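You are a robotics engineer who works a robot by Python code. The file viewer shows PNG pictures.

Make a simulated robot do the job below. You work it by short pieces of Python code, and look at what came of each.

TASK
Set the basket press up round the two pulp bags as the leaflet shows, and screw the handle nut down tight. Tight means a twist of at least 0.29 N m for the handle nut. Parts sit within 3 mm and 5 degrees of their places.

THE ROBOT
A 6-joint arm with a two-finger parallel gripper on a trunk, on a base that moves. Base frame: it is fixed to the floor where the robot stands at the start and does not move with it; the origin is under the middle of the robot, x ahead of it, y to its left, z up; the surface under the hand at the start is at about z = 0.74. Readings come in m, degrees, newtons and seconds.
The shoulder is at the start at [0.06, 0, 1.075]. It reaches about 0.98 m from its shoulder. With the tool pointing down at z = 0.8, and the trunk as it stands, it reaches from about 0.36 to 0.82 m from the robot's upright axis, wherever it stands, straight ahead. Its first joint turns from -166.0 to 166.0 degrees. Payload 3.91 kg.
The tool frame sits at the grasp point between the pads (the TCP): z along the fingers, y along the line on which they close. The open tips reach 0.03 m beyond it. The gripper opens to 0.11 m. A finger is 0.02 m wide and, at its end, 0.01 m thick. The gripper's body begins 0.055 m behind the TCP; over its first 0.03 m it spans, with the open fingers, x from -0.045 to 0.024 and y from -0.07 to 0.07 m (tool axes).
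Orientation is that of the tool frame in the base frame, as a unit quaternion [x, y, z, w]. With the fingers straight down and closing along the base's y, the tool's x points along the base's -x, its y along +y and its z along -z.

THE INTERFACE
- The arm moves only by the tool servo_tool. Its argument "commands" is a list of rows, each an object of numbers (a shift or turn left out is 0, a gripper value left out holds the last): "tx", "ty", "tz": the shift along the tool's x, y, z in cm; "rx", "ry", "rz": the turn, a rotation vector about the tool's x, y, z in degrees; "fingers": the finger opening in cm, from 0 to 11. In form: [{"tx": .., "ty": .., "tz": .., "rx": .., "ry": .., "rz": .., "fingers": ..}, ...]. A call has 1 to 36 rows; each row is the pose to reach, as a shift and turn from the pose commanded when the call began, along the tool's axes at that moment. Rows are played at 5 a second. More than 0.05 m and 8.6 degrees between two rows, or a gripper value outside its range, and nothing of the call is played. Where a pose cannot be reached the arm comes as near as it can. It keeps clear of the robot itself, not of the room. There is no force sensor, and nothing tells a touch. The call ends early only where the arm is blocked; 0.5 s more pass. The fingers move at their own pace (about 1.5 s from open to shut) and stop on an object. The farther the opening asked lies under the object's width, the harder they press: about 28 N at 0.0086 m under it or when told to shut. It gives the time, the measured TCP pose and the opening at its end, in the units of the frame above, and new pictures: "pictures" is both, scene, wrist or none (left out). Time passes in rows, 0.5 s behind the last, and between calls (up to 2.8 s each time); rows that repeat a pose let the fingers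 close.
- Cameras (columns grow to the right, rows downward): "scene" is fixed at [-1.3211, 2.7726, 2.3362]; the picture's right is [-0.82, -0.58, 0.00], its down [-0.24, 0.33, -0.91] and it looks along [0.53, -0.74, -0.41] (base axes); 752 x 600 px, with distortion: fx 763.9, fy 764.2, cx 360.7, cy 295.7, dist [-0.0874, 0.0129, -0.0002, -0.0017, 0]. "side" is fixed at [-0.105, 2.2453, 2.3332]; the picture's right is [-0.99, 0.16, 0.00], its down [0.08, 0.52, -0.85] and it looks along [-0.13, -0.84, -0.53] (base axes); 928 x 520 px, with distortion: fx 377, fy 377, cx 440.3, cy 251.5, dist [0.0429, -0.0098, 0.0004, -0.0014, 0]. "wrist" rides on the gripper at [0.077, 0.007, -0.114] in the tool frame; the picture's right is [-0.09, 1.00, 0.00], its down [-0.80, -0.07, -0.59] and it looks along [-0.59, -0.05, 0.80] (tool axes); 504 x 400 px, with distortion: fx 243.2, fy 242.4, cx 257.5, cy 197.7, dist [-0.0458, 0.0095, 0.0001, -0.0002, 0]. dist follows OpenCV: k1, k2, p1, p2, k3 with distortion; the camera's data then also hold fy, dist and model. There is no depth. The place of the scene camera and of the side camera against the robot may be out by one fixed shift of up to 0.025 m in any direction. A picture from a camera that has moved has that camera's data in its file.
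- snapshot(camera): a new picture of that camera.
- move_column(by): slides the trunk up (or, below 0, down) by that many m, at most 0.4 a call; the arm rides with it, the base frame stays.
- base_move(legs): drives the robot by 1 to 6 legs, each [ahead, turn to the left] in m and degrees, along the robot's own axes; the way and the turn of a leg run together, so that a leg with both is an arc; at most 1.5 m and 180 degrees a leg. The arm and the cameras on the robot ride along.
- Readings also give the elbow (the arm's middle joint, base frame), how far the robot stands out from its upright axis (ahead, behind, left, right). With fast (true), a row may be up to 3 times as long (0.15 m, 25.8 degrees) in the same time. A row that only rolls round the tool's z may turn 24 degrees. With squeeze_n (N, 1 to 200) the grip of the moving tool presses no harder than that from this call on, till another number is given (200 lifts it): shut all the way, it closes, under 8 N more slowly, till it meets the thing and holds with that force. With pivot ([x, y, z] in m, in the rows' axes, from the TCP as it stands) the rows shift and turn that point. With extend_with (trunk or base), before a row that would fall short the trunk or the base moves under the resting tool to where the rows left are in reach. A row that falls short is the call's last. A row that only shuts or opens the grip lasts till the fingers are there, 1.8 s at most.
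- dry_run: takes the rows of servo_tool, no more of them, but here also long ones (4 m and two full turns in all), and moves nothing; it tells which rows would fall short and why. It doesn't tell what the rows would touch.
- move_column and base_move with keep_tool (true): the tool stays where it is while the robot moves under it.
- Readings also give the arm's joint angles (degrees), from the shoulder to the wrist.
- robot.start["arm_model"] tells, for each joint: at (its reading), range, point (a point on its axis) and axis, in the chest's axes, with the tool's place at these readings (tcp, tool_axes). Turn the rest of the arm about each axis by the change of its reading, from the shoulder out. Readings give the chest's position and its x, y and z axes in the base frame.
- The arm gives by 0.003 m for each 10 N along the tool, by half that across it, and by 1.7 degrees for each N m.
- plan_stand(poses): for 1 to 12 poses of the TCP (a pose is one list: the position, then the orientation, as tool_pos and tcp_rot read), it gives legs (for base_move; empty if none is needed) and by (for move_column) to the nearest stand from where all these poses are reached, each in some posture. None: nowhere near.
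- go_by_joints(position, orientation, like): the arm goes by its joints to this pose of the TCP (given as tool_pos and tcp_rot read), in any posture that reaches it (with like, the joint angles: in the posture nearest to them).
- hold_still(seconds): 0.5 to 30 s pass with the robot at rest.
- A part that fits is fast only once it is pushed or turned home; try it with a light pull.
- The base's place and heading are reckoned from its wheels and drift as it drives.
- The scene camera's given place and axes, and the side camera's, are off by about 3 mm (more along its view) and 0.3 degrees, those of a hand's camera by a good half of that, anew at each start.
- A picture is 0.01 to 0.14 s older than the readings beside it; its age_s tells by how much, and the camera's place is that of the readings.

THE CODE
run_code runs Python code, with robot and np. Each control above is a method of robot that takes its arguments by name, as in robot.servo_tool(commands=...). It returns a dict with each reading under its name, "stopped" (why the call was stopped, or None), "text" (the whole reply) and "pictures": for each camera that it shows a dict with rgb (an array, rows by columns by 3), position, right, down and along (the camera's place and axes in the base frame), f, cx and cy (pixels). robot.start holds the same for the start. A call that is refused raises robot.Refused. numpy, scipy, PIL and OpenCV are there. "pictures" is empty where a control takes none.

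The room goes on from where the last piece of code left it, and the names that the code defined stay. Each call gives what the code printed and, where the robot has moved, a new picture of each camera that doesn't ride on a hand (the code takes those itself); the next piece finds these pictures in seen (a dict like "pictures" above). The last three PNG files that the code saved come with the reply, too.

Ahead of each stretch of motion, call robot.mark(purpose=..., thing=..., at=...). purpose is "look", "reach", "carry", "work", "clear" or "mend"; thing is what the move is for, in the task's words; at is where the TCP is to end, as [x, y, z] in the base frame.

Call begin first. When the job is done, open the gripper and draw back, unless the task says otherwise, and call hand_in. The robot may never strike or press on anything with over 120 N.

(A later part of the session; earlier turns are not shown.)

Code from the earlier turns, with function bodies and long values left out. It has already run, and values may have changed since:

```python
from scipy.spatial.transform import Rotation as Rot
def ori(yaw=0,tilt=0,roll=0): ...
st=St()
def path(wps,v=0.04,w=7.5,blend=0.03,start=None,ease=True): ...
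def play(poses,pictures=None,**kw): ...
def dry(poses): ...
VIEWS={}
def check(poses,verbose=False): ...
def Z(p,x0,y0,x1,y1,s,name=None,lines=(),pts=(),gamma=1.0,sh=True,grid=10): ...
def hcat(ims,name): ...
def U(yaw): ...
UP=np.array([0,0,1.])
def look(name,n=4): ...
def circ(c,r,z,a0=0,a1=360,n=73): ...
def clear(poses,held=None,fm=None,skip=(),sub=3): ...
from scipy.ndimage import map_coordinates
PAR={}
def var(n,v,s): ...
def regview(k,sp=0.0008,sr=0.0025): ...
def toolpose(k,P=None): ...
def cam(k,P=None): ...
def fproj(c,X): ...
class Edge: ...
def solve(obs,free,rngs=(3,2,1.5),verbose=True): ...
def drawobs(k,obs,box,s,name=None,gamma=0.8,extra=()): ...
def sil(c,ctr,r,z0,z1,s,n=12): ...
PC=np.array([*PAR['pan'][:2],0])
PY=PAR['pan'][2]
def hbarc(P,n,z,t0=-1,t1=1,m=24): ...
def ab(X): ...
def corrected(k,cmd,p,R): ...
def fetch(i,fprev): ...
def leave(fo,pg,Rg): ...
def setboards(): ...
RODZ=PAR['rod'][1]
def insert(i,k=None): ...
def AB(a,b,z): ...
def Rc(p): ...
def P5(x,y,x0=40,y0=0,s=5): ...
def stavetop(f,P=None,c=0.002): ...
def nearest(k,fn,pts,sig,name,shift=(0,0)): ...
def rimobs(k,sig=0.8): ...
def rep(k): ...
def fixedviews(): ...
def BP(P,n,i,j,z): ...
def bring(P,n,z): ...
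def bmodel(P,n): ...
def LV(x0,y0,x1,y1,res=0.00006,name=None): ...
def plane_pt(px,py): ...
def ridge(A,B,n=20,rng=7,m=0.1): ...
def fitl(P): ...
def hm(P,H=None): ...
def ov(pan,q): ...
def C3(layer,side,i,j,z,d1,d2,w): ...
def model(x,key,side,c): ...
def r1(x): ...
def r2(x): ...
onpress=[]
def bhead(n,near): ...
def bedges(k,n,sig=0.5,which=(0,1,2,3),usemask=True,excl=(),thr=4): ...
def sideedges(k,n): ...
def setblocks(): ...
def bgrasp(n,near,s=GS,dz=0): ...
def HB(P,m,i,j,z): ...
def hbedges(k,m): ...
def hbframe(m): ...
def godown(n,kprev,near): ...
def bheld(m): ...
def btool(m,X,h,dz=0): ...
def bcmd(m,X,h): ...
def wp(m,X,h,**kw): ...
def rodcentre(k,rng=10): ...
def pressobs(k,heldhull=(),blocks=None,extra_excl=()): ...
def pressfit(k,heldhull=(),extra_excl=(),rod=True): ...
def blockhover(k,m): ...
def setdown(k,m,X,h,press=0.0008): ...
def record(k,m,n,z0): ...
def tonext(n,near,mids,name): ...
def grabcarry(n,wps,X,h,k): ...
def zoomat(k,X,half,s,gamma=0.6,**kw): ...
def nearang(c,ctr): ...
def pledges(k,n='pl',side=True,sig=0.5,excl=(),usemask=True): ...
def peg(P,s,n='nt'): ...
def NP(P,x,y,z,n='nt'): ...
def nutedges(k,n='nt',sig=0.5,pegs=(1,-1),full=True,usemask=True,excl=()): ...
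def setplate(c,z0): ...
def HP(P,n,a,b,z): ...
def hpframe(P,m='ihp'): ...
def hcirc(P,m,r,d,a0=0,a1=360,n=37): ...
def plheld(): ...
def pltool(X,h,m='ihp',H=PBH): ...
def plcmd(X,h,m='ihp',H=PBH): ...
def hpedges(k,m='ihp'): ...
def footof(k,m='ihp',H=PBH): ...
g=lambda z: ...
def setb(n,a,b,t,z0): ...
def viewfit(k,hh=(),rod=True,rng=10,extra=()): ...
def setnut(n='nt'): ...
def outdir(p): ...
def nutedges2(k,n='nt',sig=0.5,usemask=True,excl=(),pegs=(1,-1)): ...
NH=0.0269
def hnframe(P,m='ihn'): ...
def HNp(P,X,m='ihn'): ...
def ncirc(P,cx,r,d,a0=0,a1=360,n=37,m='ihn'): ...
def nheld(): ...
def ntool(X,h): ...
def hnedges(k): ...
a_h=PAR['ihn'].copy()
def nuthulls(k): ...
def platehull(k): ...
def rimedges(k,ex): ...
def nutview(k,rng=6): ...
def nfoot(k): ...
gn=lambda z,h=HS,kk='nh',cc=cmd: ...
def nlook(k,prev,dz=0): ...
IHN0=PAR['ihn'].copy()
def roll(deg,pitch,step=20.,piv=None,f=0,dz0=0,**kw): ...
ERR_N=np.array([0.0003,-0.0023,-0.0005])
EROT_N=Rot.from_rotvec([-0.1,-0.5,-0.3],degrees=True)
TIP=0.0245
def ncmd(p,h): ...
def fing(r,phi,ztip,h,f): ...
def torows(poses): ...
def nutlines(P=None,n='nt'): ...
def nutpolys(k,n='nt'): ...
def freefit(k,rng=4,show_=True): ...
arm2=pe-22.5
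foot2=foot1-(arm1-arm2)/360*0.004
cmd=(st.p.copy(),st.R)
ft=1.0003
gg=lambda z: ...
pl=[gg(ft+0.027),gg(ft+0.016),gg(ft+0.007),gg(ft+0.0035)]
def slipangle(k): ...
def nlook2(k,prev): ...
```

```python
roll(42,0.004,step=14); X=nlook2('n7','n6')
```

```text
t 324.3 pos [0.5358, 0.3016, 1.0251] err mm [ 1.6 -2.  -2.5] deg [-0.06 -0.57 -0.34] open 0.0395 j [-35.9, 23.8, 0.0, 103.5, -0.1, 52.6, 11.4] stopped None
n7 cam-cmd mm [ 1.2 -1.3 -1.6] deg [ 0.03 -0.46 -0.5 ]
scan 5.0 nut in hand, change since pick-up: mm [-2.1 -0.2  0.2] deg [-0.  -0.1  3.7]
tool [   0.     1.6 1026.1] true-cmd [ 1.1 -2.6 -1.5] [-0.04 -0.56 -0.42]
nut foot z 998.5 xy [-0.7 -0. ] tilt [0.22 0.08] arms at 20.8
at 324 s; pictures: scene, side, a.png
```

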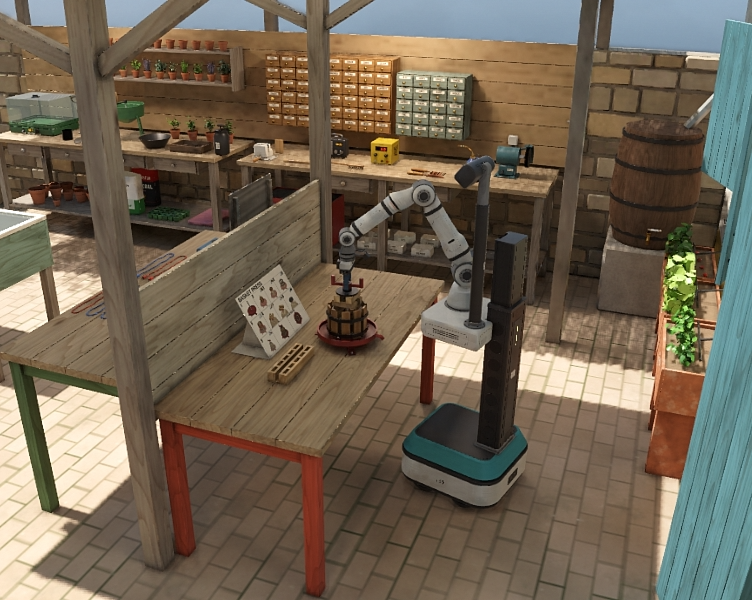

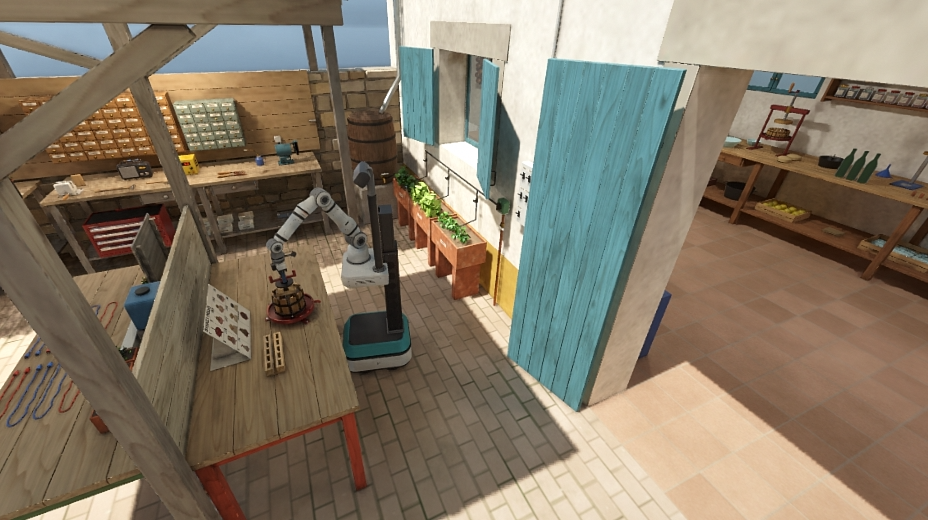

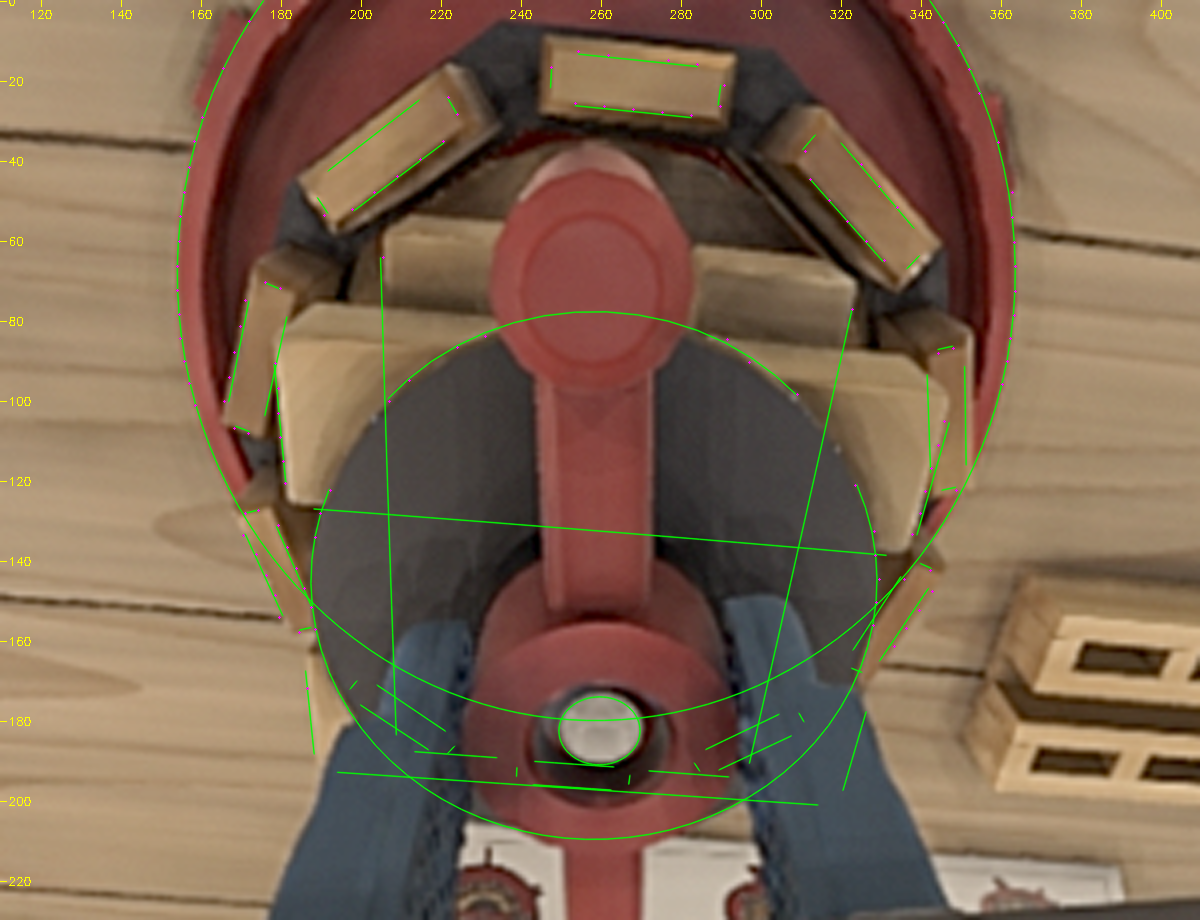

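```python
roll(42,0.004,step=14); X=nlook2('n8','n7')
```

```text
t 325.4 pos [0.5323, 0.3015, 1.025] err mm [-1.9 -2.8 -2.1] deg [-0.07 -0.68  0.51] open 0.0395 j [-36.0, 23.8, 0.0, 103.7, 0.0, 52.4, 52.5] stopped None
n8 cam-cmd mm [-2.1 -0.6 -1. ] deg [ 0.07 -0.57  0.4 ]
scan -4.0 nut in hand, change since pick-up: mm [-3.9 -0.1 -0.2] deg [ 0.1 -0.4 -3.9]
tool [   2.     3.6 1026.6] true-cmd [-1.3 -2.  -0.5] [-0.01 -0.83  0.33]
nut foot z 999.4 xy [-1.2  0.3] tilt [-0.04 -0.12] arms at -12.7
at 325 s; pictures: scene, side, a.png
```

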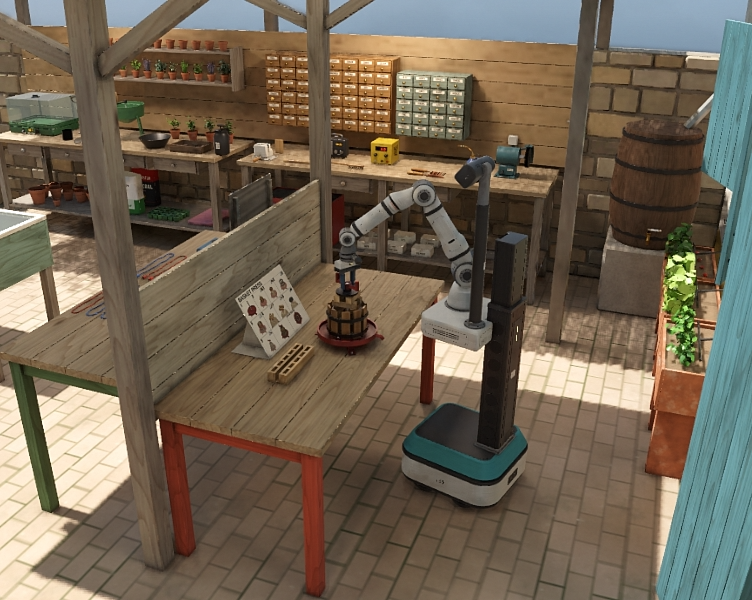

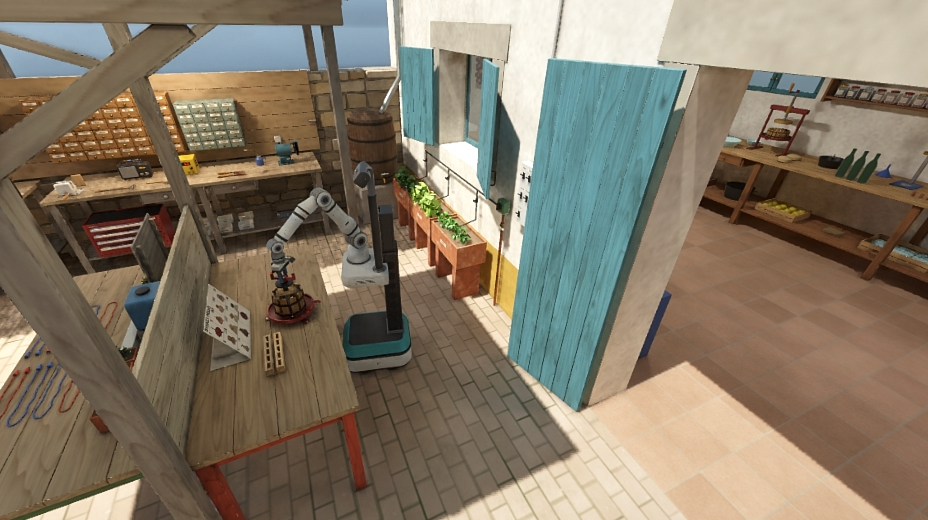

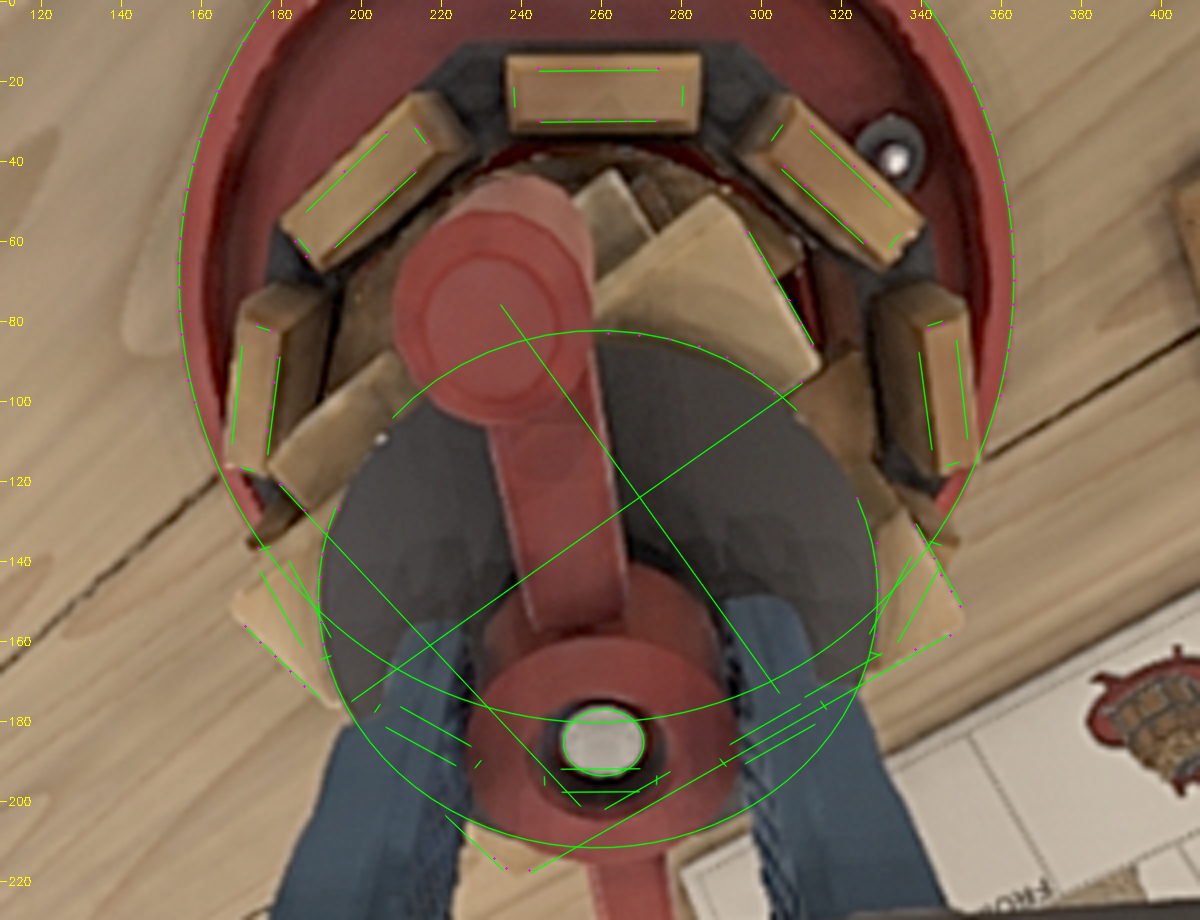

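```python
roll(33,0.0,step=11); X=nlook2('n9','n8')
```

```text
t 327.0 pos [0.5336, 0.3026, 1.0248] err mm [-1.4 -3.1 -2.3] deg [-0.01 -0.47  0.56] open 0.0388 j [-36.1, 24.0, 0.0, 103.4, 0.1, 52.6, 85.5] stopped None
n9 cam-cmd mm [-2.4 -0.9 -1. ] deg [ 0.13 -0.55  0.41]
scan -31.0 nut in hand, change since pick-up: mm [-5.3  0.   1.8] deg [ -1.2  -0.5 -32.5]
tool [   2.9    2.4 1025.4] true-cmd [-1.2 -2.1 -1.7] [ 0.19 -0.72  0.21]
nut foot z 996.2 xy [-0.1 -0.8] tilt [ 0.   -0.43] arms at -17.3
at 327 s; pictures: scene, side, a.png
```

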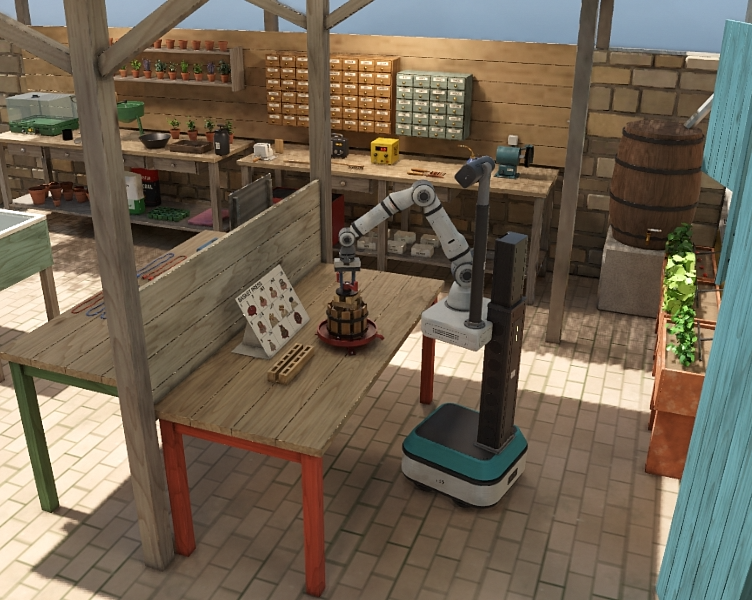

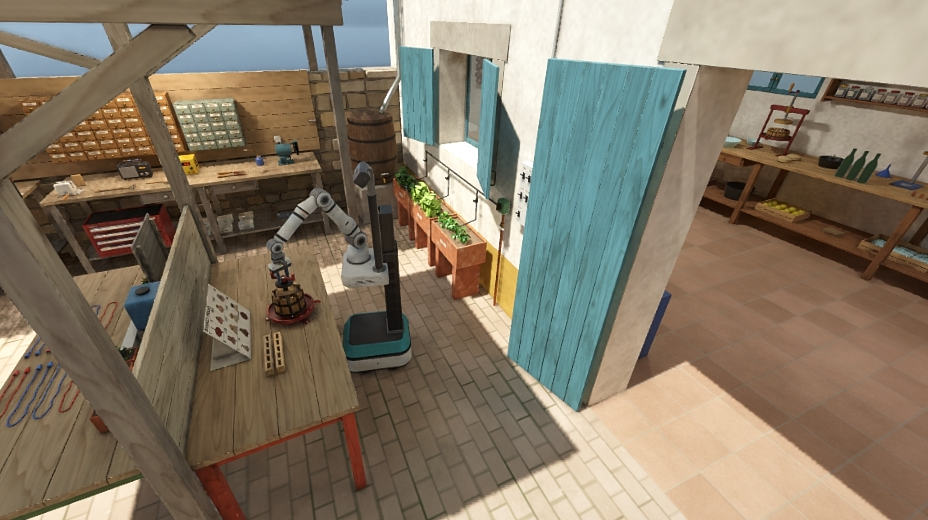

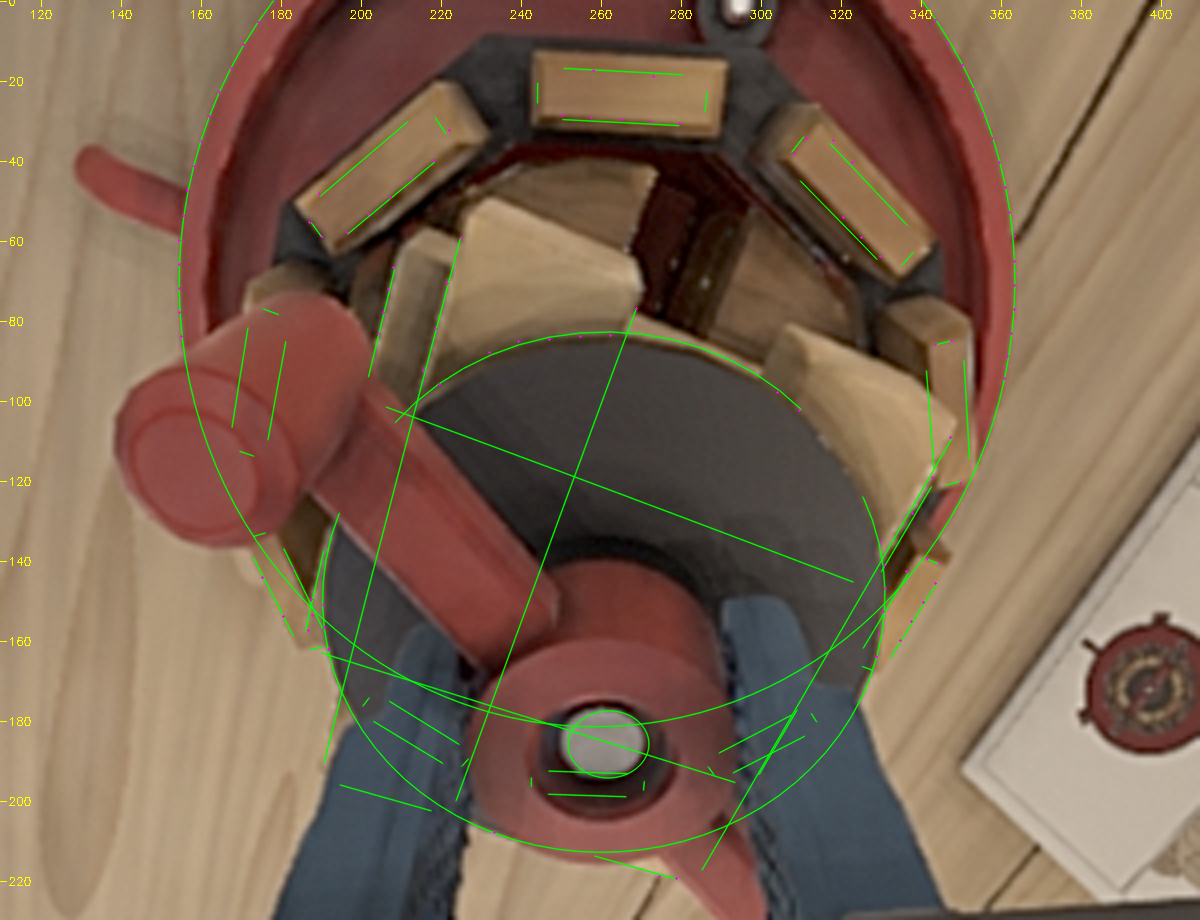

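```python
def armgap(k,arm):
    var('nt',[PC[0],PC[1],0.9982,arm],[0.0005,0.0005,0.0005,10]); c=cam(k)
    s=int(np.sign((c['position']-PAR['nt'][:3])@U(arm))); ap=nearang(c,peg(PAR,s)); a=nearang(c,PC)
    E=[Edge(k,lambda P,c:circ(P['nt'],0.02,P['nt'][2]+NH-0.0004,a-40,a+80,14),name='hubtop',thr=2),Edge(k,lambda P,c:circ(P['nt'],0.02,P['nt'][2]+NH-0.0004,a+150,a+220,10),name='hubfar'),
       Edge(k,lambda P,c:circ(P['nt'],0.02,P['nt'][2],a,a+55,10),name='hubfoot'),
       Edge(k,lambda P,c:circ(peg(P,s),0.0086,P['nt'][2]+0.0497,ap+95,ap+265,14),name='pegtop'),Edge(k,lambda P,c:circ(peg(P,s),0.0086,P['nt'][2]+0.0102,ap-50,ap+50,8),name='pegfoot')]
    E+=[Edge(k,lambda P,c,q=q:sil(c,peg(P,s),0.0086,P['nt'][2]+0.028,P['nt'][2]+0.046,q,5),name='pegside') for q in(1,-1)]
    solve(E,['nt'],rngs=(6,3,1.5),verbose=2)
    pt,Rt=toolpose(k); ctr=Rt.inv().apply(PAR['nt'][:3]+0.016*UP-pt); e=Rt.inv().apply(U(PAR['nt'][3])*s); al=np.degrees(np.arctan2(e[1],e[0])); h=VIEWS[k]['open']/2
    out=[]
    for sg in(1,-1):
        d=np.array([sg*0.0093,-sg*h])-ctr[:2]; d=d*sg; out.append(al-(np.degrees(np.arctan2(d[1],d[0]))+np.degrees(np.arcsin(0.007/np.linalg.norm(d)))))
    print('hub in tool',(ctr*1000).round(1),'arm angle in tool %.1f'%al,'degrees to contact',np.round(out,1),'arms at %.2f'%PAR['nt'][3])
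    drawobs(k,E,(120,60,340,235),7,'a.png',gamma=0.7)
armgap('n9',-17.3); a9=PAR['nt'][3]
armgap('n8',-12.7); armgap('n9',-17.3)
```

```text
nt [  0.5364   0.3011   0.9978 -17.7843] +- [0.0001 0.0002 0.0002 0.1457]
   n9 hubtop 9 mean 0.04 rms 0.42
   n9 hubfar 10 mean 0.41 rms 0.54
   n9 hubfoot 5 mean 0.12 rms 0.17
   n9 pegtop 14 mean -0.39 rms 0.53
   n9 pegfoot 8 mean -0.62 rms 0.79
   n9 pegside 5 mean 0.12 rms 0.62
   n9 pegside 5 mean 0.04 rms 0.53
hub in tool [-3.4  0.3 11.6] arm angle in tool -32.0 degrees to contact [ 7.8 20.5] arms at -17.78
nt [  0.536    0.3015   0.9988 -12.211 ] +- [0.0001 0.0002 0.0002 0.1465]
   n8 hubtop 10 mean 0.08 rms 0.20
   n8 hubfar 10 mean 0.19 rms 0.28
   n8 hubfoot 4 mean -0.02 rms 0.61
   n8 pegtop 11 mean -0.49 rms 0.70
   n8 pegfoot 6 mean -0.51 rms 0.57
   n8 pegside 5 mean 0.05 rms 0.76
   n8 pegside 4 mean -0.27 rms 0.29
hub in tool [-3.1  0.  11.8] arm angle in tool -4.4 degrees to contact [36.  48.4] arms at -12.21
nt [  0.5364   0.3011   0.9978 -17.7843] +- [0.0001 0.0002 0.0002 0.1457]
   n9 hubtop 9 mean 0.04 rms 0.42
   n9 hubfar 10 mean 0.41 rms 0.54
   n9 hubfoot 5 mean 0.12 rms 0.17
   n9 pegtop 14 mean -0.39 rms 0.53
   n9 pegfoot 8 mean -0.62 rms 0.79
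   n9 pegside 5 mean 0.12 rms 0.62
   n9 pegside 5 mean 0.04 rms 0.53
hub in tool [-3.4  0.3 11.6] arm angle in tool -32.0 degrees to contact [ 7.8 20.5] arms at -17.78
at 327 s; pictures: a.png
```

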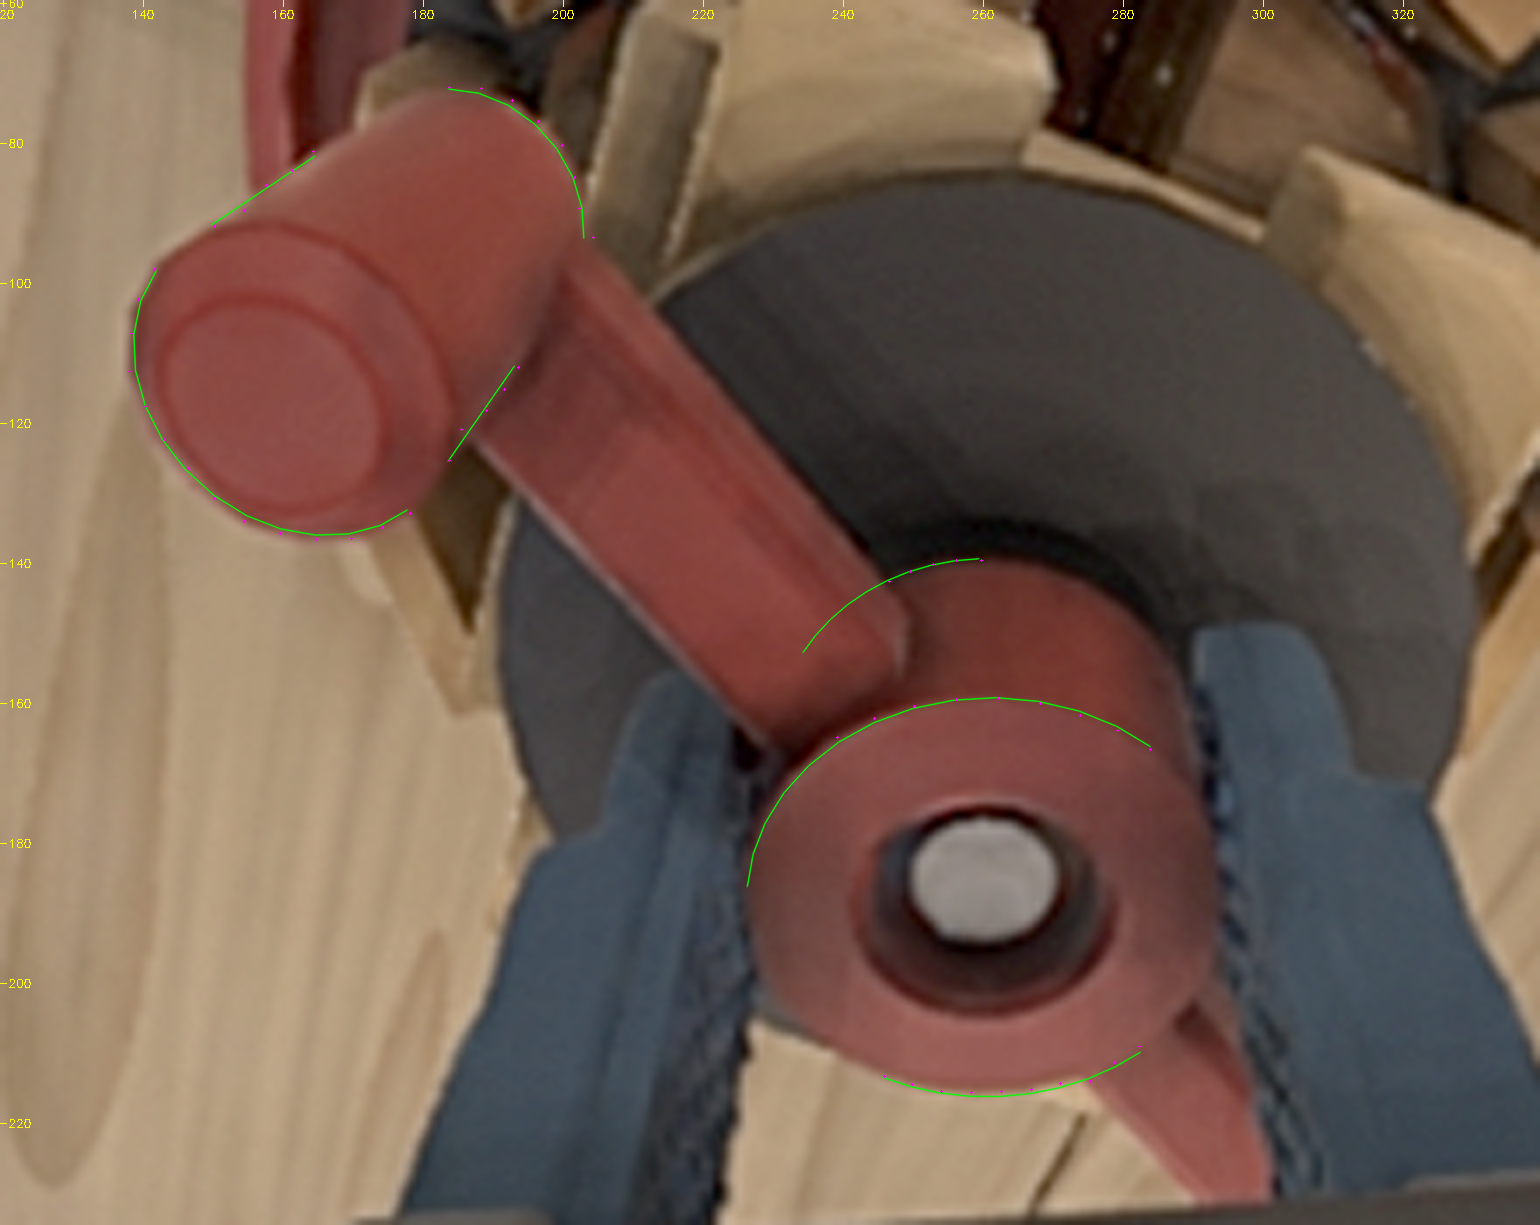

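```python
def tlook(k,prev,arm):
    e=toolpose(prev)[0]-VIEWS[prev]['cmd0'][0]
    p=look(k); p['open']=st.last['opening']; p['cmd0']=(st.p.copy(),st.R); p['cmd']=(st.p+e,st.R); regview(k,0.0015,0.008)
    var('nt',[PC[0],PC[1],0.9982,arm],[0.0005,0.0005,0.0005,10]); ex=nutpolys(k); e_=rimedges(k,ex); solve(e_,['v_'+k],rngs=(4,2),verbose=0)
    o=viewfit(k,ex+platehull(k),rod=True,rng=4,extra=e_); armgap(k,arm); drawobs(k,o,(110,0,410,230),4,'b.png',gamma=0.7)
roll(13,0.0,step=4.5,piv=[-0.002,0,0]); tlook('n10','n9',-19.5)
```

```text
t 328.1 pos [0.5352, 0.3026, 1.0249] err mm [-0.2 -3.3 -2.2] deg [ 0.01 -0.47  1.36] open 0.0406 j [-36.0, 24.0, 0.0, 103.4, 0.1, 52.6, 97.6] stopped None
n10 cam-cmd mm [-0.9 -0.5 -1.8] deg [ 0.21 -0.6   1.36]
tool [   2.2    1.5 1025.8] true-cmd [-0.5 -2.9 -1.3] [ 0.18 -0.78  1.27]
nt [  0.5364   0.3009   0.9975 -18.2995] +- [0.0001 0.0002 0.0002 0.1224]
   n10 hubtop 10 mean 0.00 rms 0.30
   n10 hubfar 9 mean 0.19 rms 0.21
   n10 hubfoot 7 mean 0.06 rms 0.09
   n10 pegtop 14 mean -0.09 rms 0.33
   n10 pegfoot 2 mean -0.76 rms 1.14
   n10 pegside 5 mean 0.26 rms 0.48
   n10 pegside 5 mean -0.04 rms 0.25
hub in tool [-2.6  0.3 12.3] arm angle in tool -43.4 degrees to contact [-0.6  8.8] arms at -18.30
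at 328 s; pictures: scene, side, a.png, b.png
```

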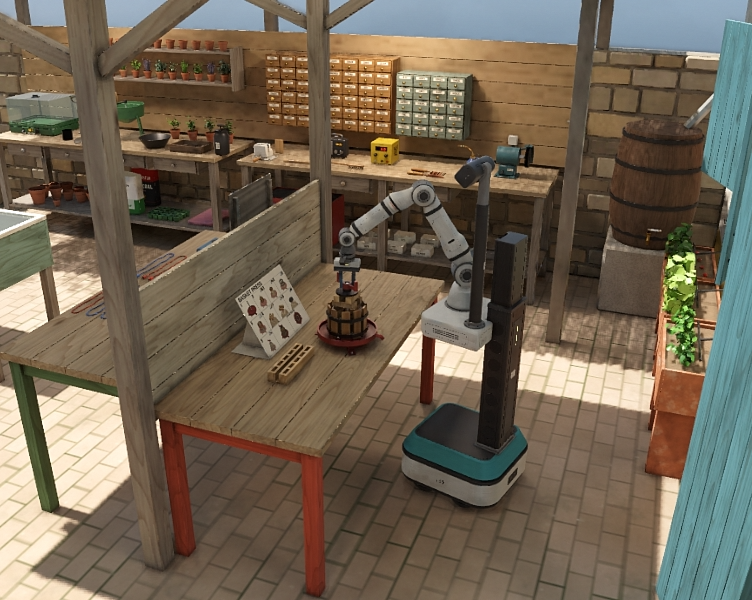

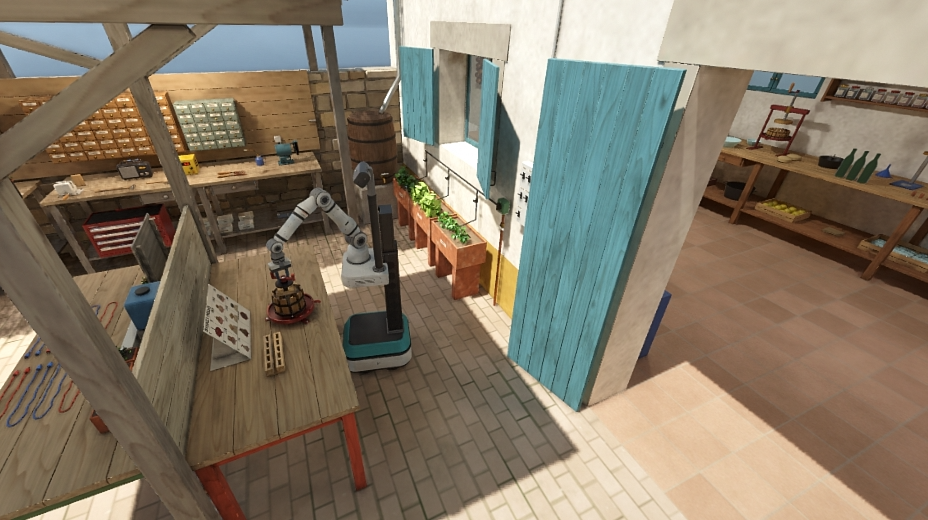

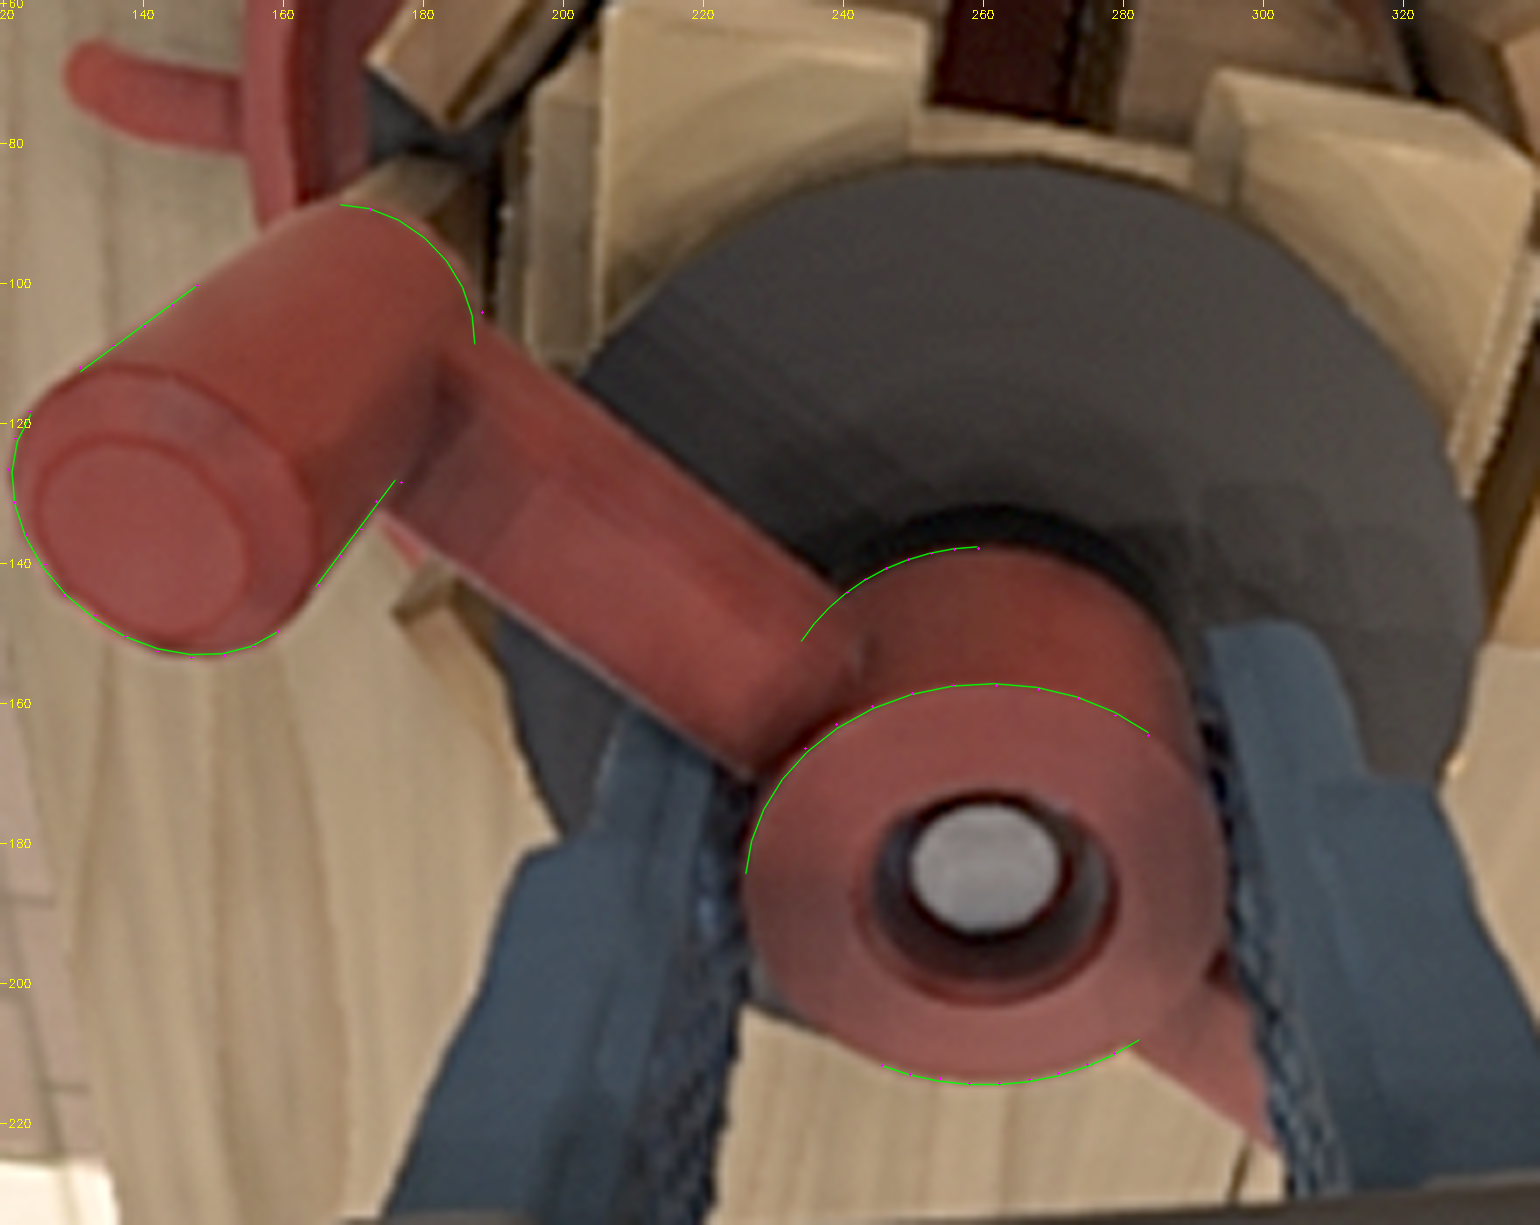

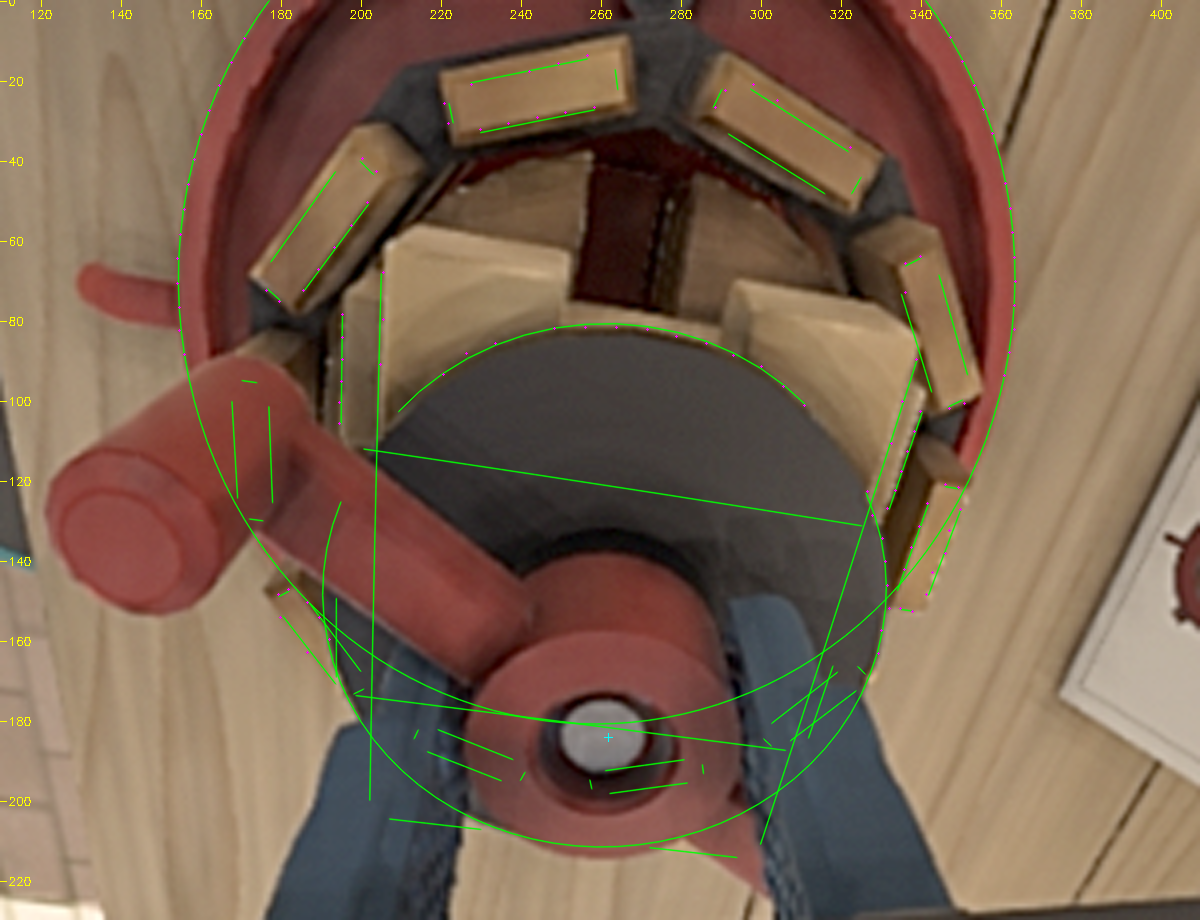

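```python
setnut(); p0,R0_=st.p.copy(),st.R
hfin=-58.; pf,Rf=ncmd(np.r_[PC[:2],1.17]+0.075*U(150),hfin)
Rb=R0_*Rot.from_euler('z',-5,degrees=True)
pl=path([dict(p=p0+0.012*UP,R=Rb,v=0.014),dict(p=p0+0.06*UP,v=0.034),dict(p=p0+0.095*UP+0.02*U(150),f=7),dict(p=pf,R=Rf,f=8)],start=(p0,R0_,5.4),v=0.04,w=7)
check(pl); dry(pl)
pt,Rt=toolpose('n10'); sv=(st.p,st.R,st.f); st.p,st.R,st.f=pt,EROT_N*R0_,5.4; res=clear([(p+ERR_N,EROT_N*R,f) for p,R,f in pl]); st.p,st.R,st.f=sv
assert min(v[0] for v in res.values())>0.001
robot.mark(purpose='clear',thing='handle nut',at=[float(v) for v in pf])
play([(p0,R0_,5.4)]+pl)
k='fin'; p=look(k); p['open']=st.last['opening']; p['cmd']=(st.p+ERR_N,EROT_N*st.R); regview(k,0.0015)
Z(cam(k),100,0,420,240,5,'a.png',gamma=0.7,grid=20);
```

```text
rows 7 margin 42.9 max joint step 4.0 end [-44.  13.   0.  95.   0.  72. 102.]
every row is in reach
clear: fing/arms 4.1@0, fing/hub 6.3@1, fing/boss 8.1@0, fing/rod 17.1@0, fing/plate 19.0@0, fing/peg-1 26.2@0, fing/B2 27.1@0, fing/B1 27.1@0, fing/peg1 31.4@0, body/peg-1 34.4@0, body/peg1 36.0@0
t 330.8 pos [0.4704, 0.3406, 1.17] err mm [-1.3 -0.5 -0.5] deg [-0.45 -0.18 -0.1 ] open 0.0799 j [-44.1, 13.2, 0.0, 95.3, -0.1, 71.9, 101.8] stopped None
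fin cam-cmd mm [-1.9  1.7 -0.2] deg [-0.34 -0.24 -0.  ]
at 331 s; pictures: scene, side, a.png
```

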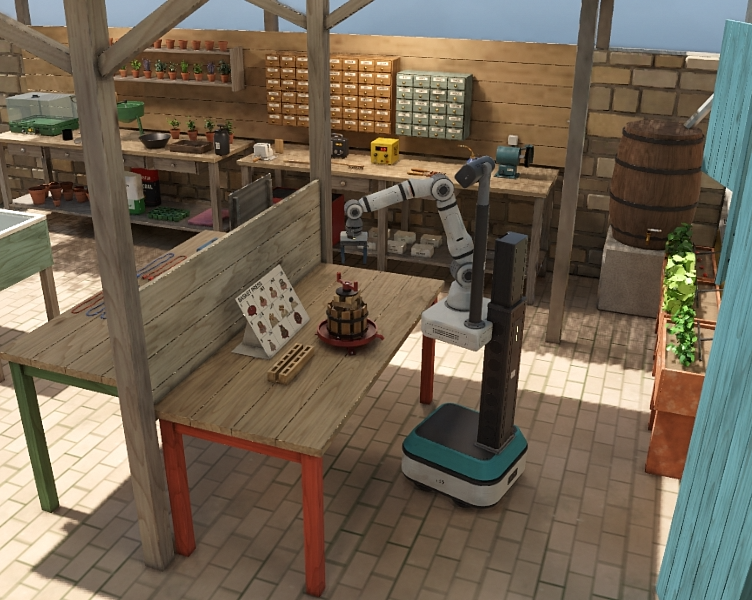

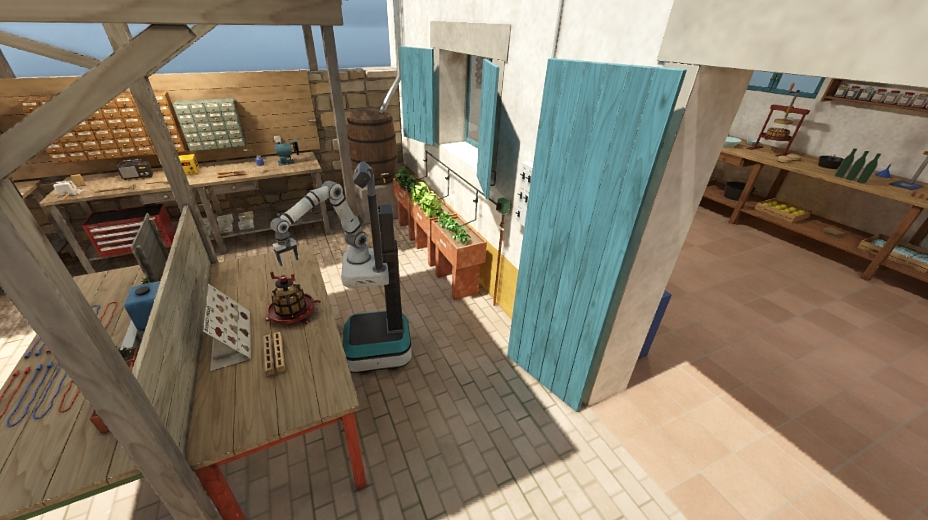

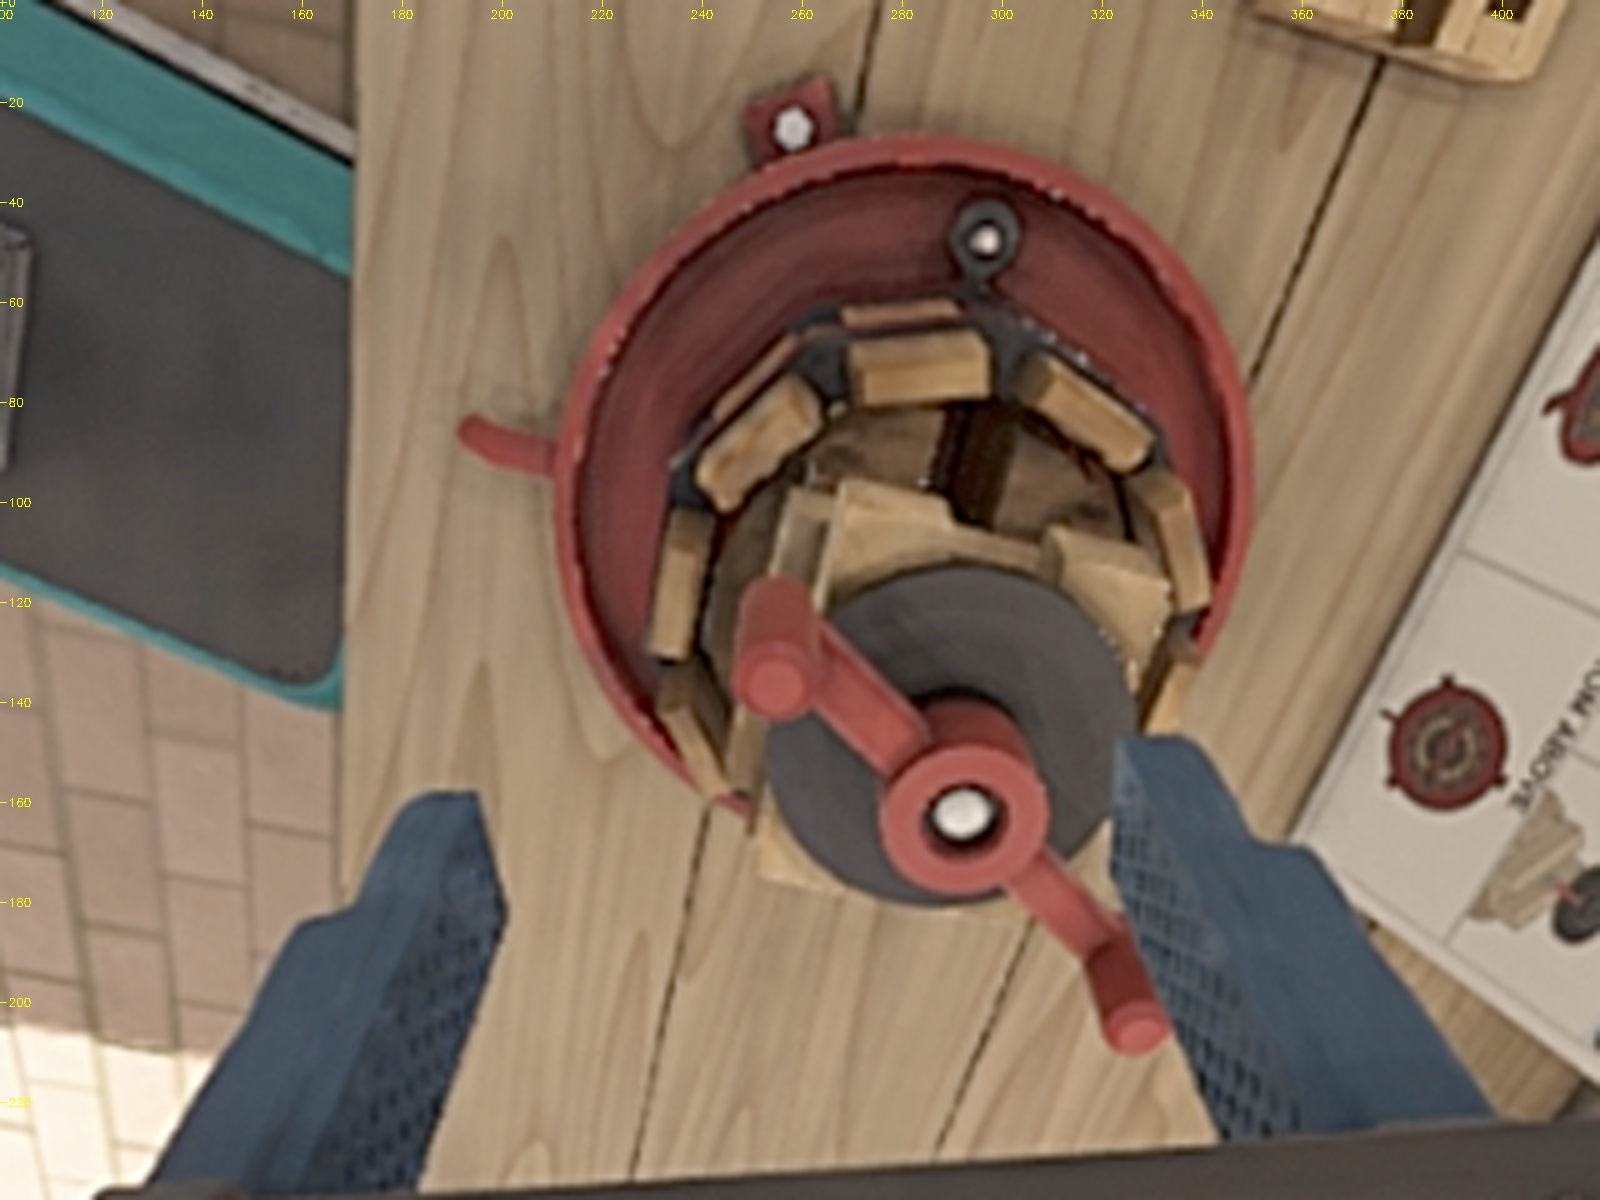

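```python
k='fin'; var('nt',[PC[0],PC[1],0.998,-18.3],[0.0005,0.0005,0.001,10])
ex=nutpolys(k); e_=rimedges(k,ex); solve(e_,['v_'+k],rngs=(4,2),verbose=0)
o=viewfit(k,ex+platehull(k),rod=True,rng=4,extra=e_)
en=nutedges2(k); solve(en,['nt'],rngs=(3,1.5)); print('nut',ab(PAR['nt'][:3]),PAR['nt'][3])
def visedges(k):
    c=cam(k); ex=nutpolys(k)+platehull(k); o,ob=pressobs(k,ex); ok=[]
    for e in ob:
        X=e.fn(PAR,c); n=e.name.split('e')[0]; mid=X.mean(0); out=(mid-BP(PAR,n,0,0,1))*[1,1,0]
        if (c['position']-mid)@out<0: ok.append(e)
        else:
            i=int(e.name[-1]); ok.append(Edge(k,e.fn,sig=1.0,name=e.name,excl=e.excl,thr=2))
    return ok
keepB={n:PAR[n].copy() for n in onpress}
for n in onpress: var(n,PAR[n],[0.002,0.002,2,0.0005])
ob=visedges('fin')+visedges('n10')+visedges('n9'); solve(ob,list(onpress),rngs=(2,1.5,1.2),verbose=1)
for n in onpress: print(n,ab(BP(PAR,n,0,0,0)),round((PAR[n][2]-PY+45)%90-45,2))
def hblines(k): return [hbarc(PAR,n,PAR['hb'][2]) for n in('hN','hF')]+[np.array([HP(PAR,n,a,PAR['hb'][1],PAR['hb'][2]) for a in(-0.067,0.067)]) for n in('hN','hF')]
mk=lambda k:[(bring(PAR,n,1),(0,255,0)) for n in onpress]+[(L,(255,0,255)) for L in hblines(k)]
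hcat([Z(cam('fin'),215,50,350,190,7,gamma=0.7,lines=mk('fin'),grid=0),Z(cam('n10'),170,0,360,180,5.4,gamma=0.7,lines=mk('n10'),grid=0)],'a.png')
sc,sd=fixedviews(); hcat([Z(sc,290,255,410,375,7,grid=0),Z(sd,245,255,335,345,9,grid=0)],'b.png')
```

```text
tool [  54.4   54.5 1169. ] true-cmd [-1.2 -0.8 -1.5] [-0.22 -0.47 -0.1 ]
nt [  0.5364   0.3009   0.9981 -17.5407] +- [0.0002 0.0002 0.0005 0.1643]
nut [ -0.3   0.5 998.1] -17.54071079846362
B3 [ 0.531   0.328  14.3698  0.9203] +- [0.0002 0.0009 0.9095 0.0003]
B0 [ 0.545   0.2738 14.3486  0.9206] +- [0.0007 0.0013 1.5618 0.0005]
B1 [  0.5652   0.308  -74.5268   0.9485] +- [0.0009 0.0003 1.0702 0.0005]
B2 [  0.5089   0.2934 -76.5478   0.9484] +- [0.0005 0.0003 0.7111 0.0004]
B3 [ 27.3  -1.  920.3] -0.23
B0 [-28.6  -0.9 920.6] -0.25
B1 [ -0.7 -29.1 948.5] 0.87
B2 [ -0.6  29.  948.4] -1.15
at 331 s; pictures: a.png, b.png
```

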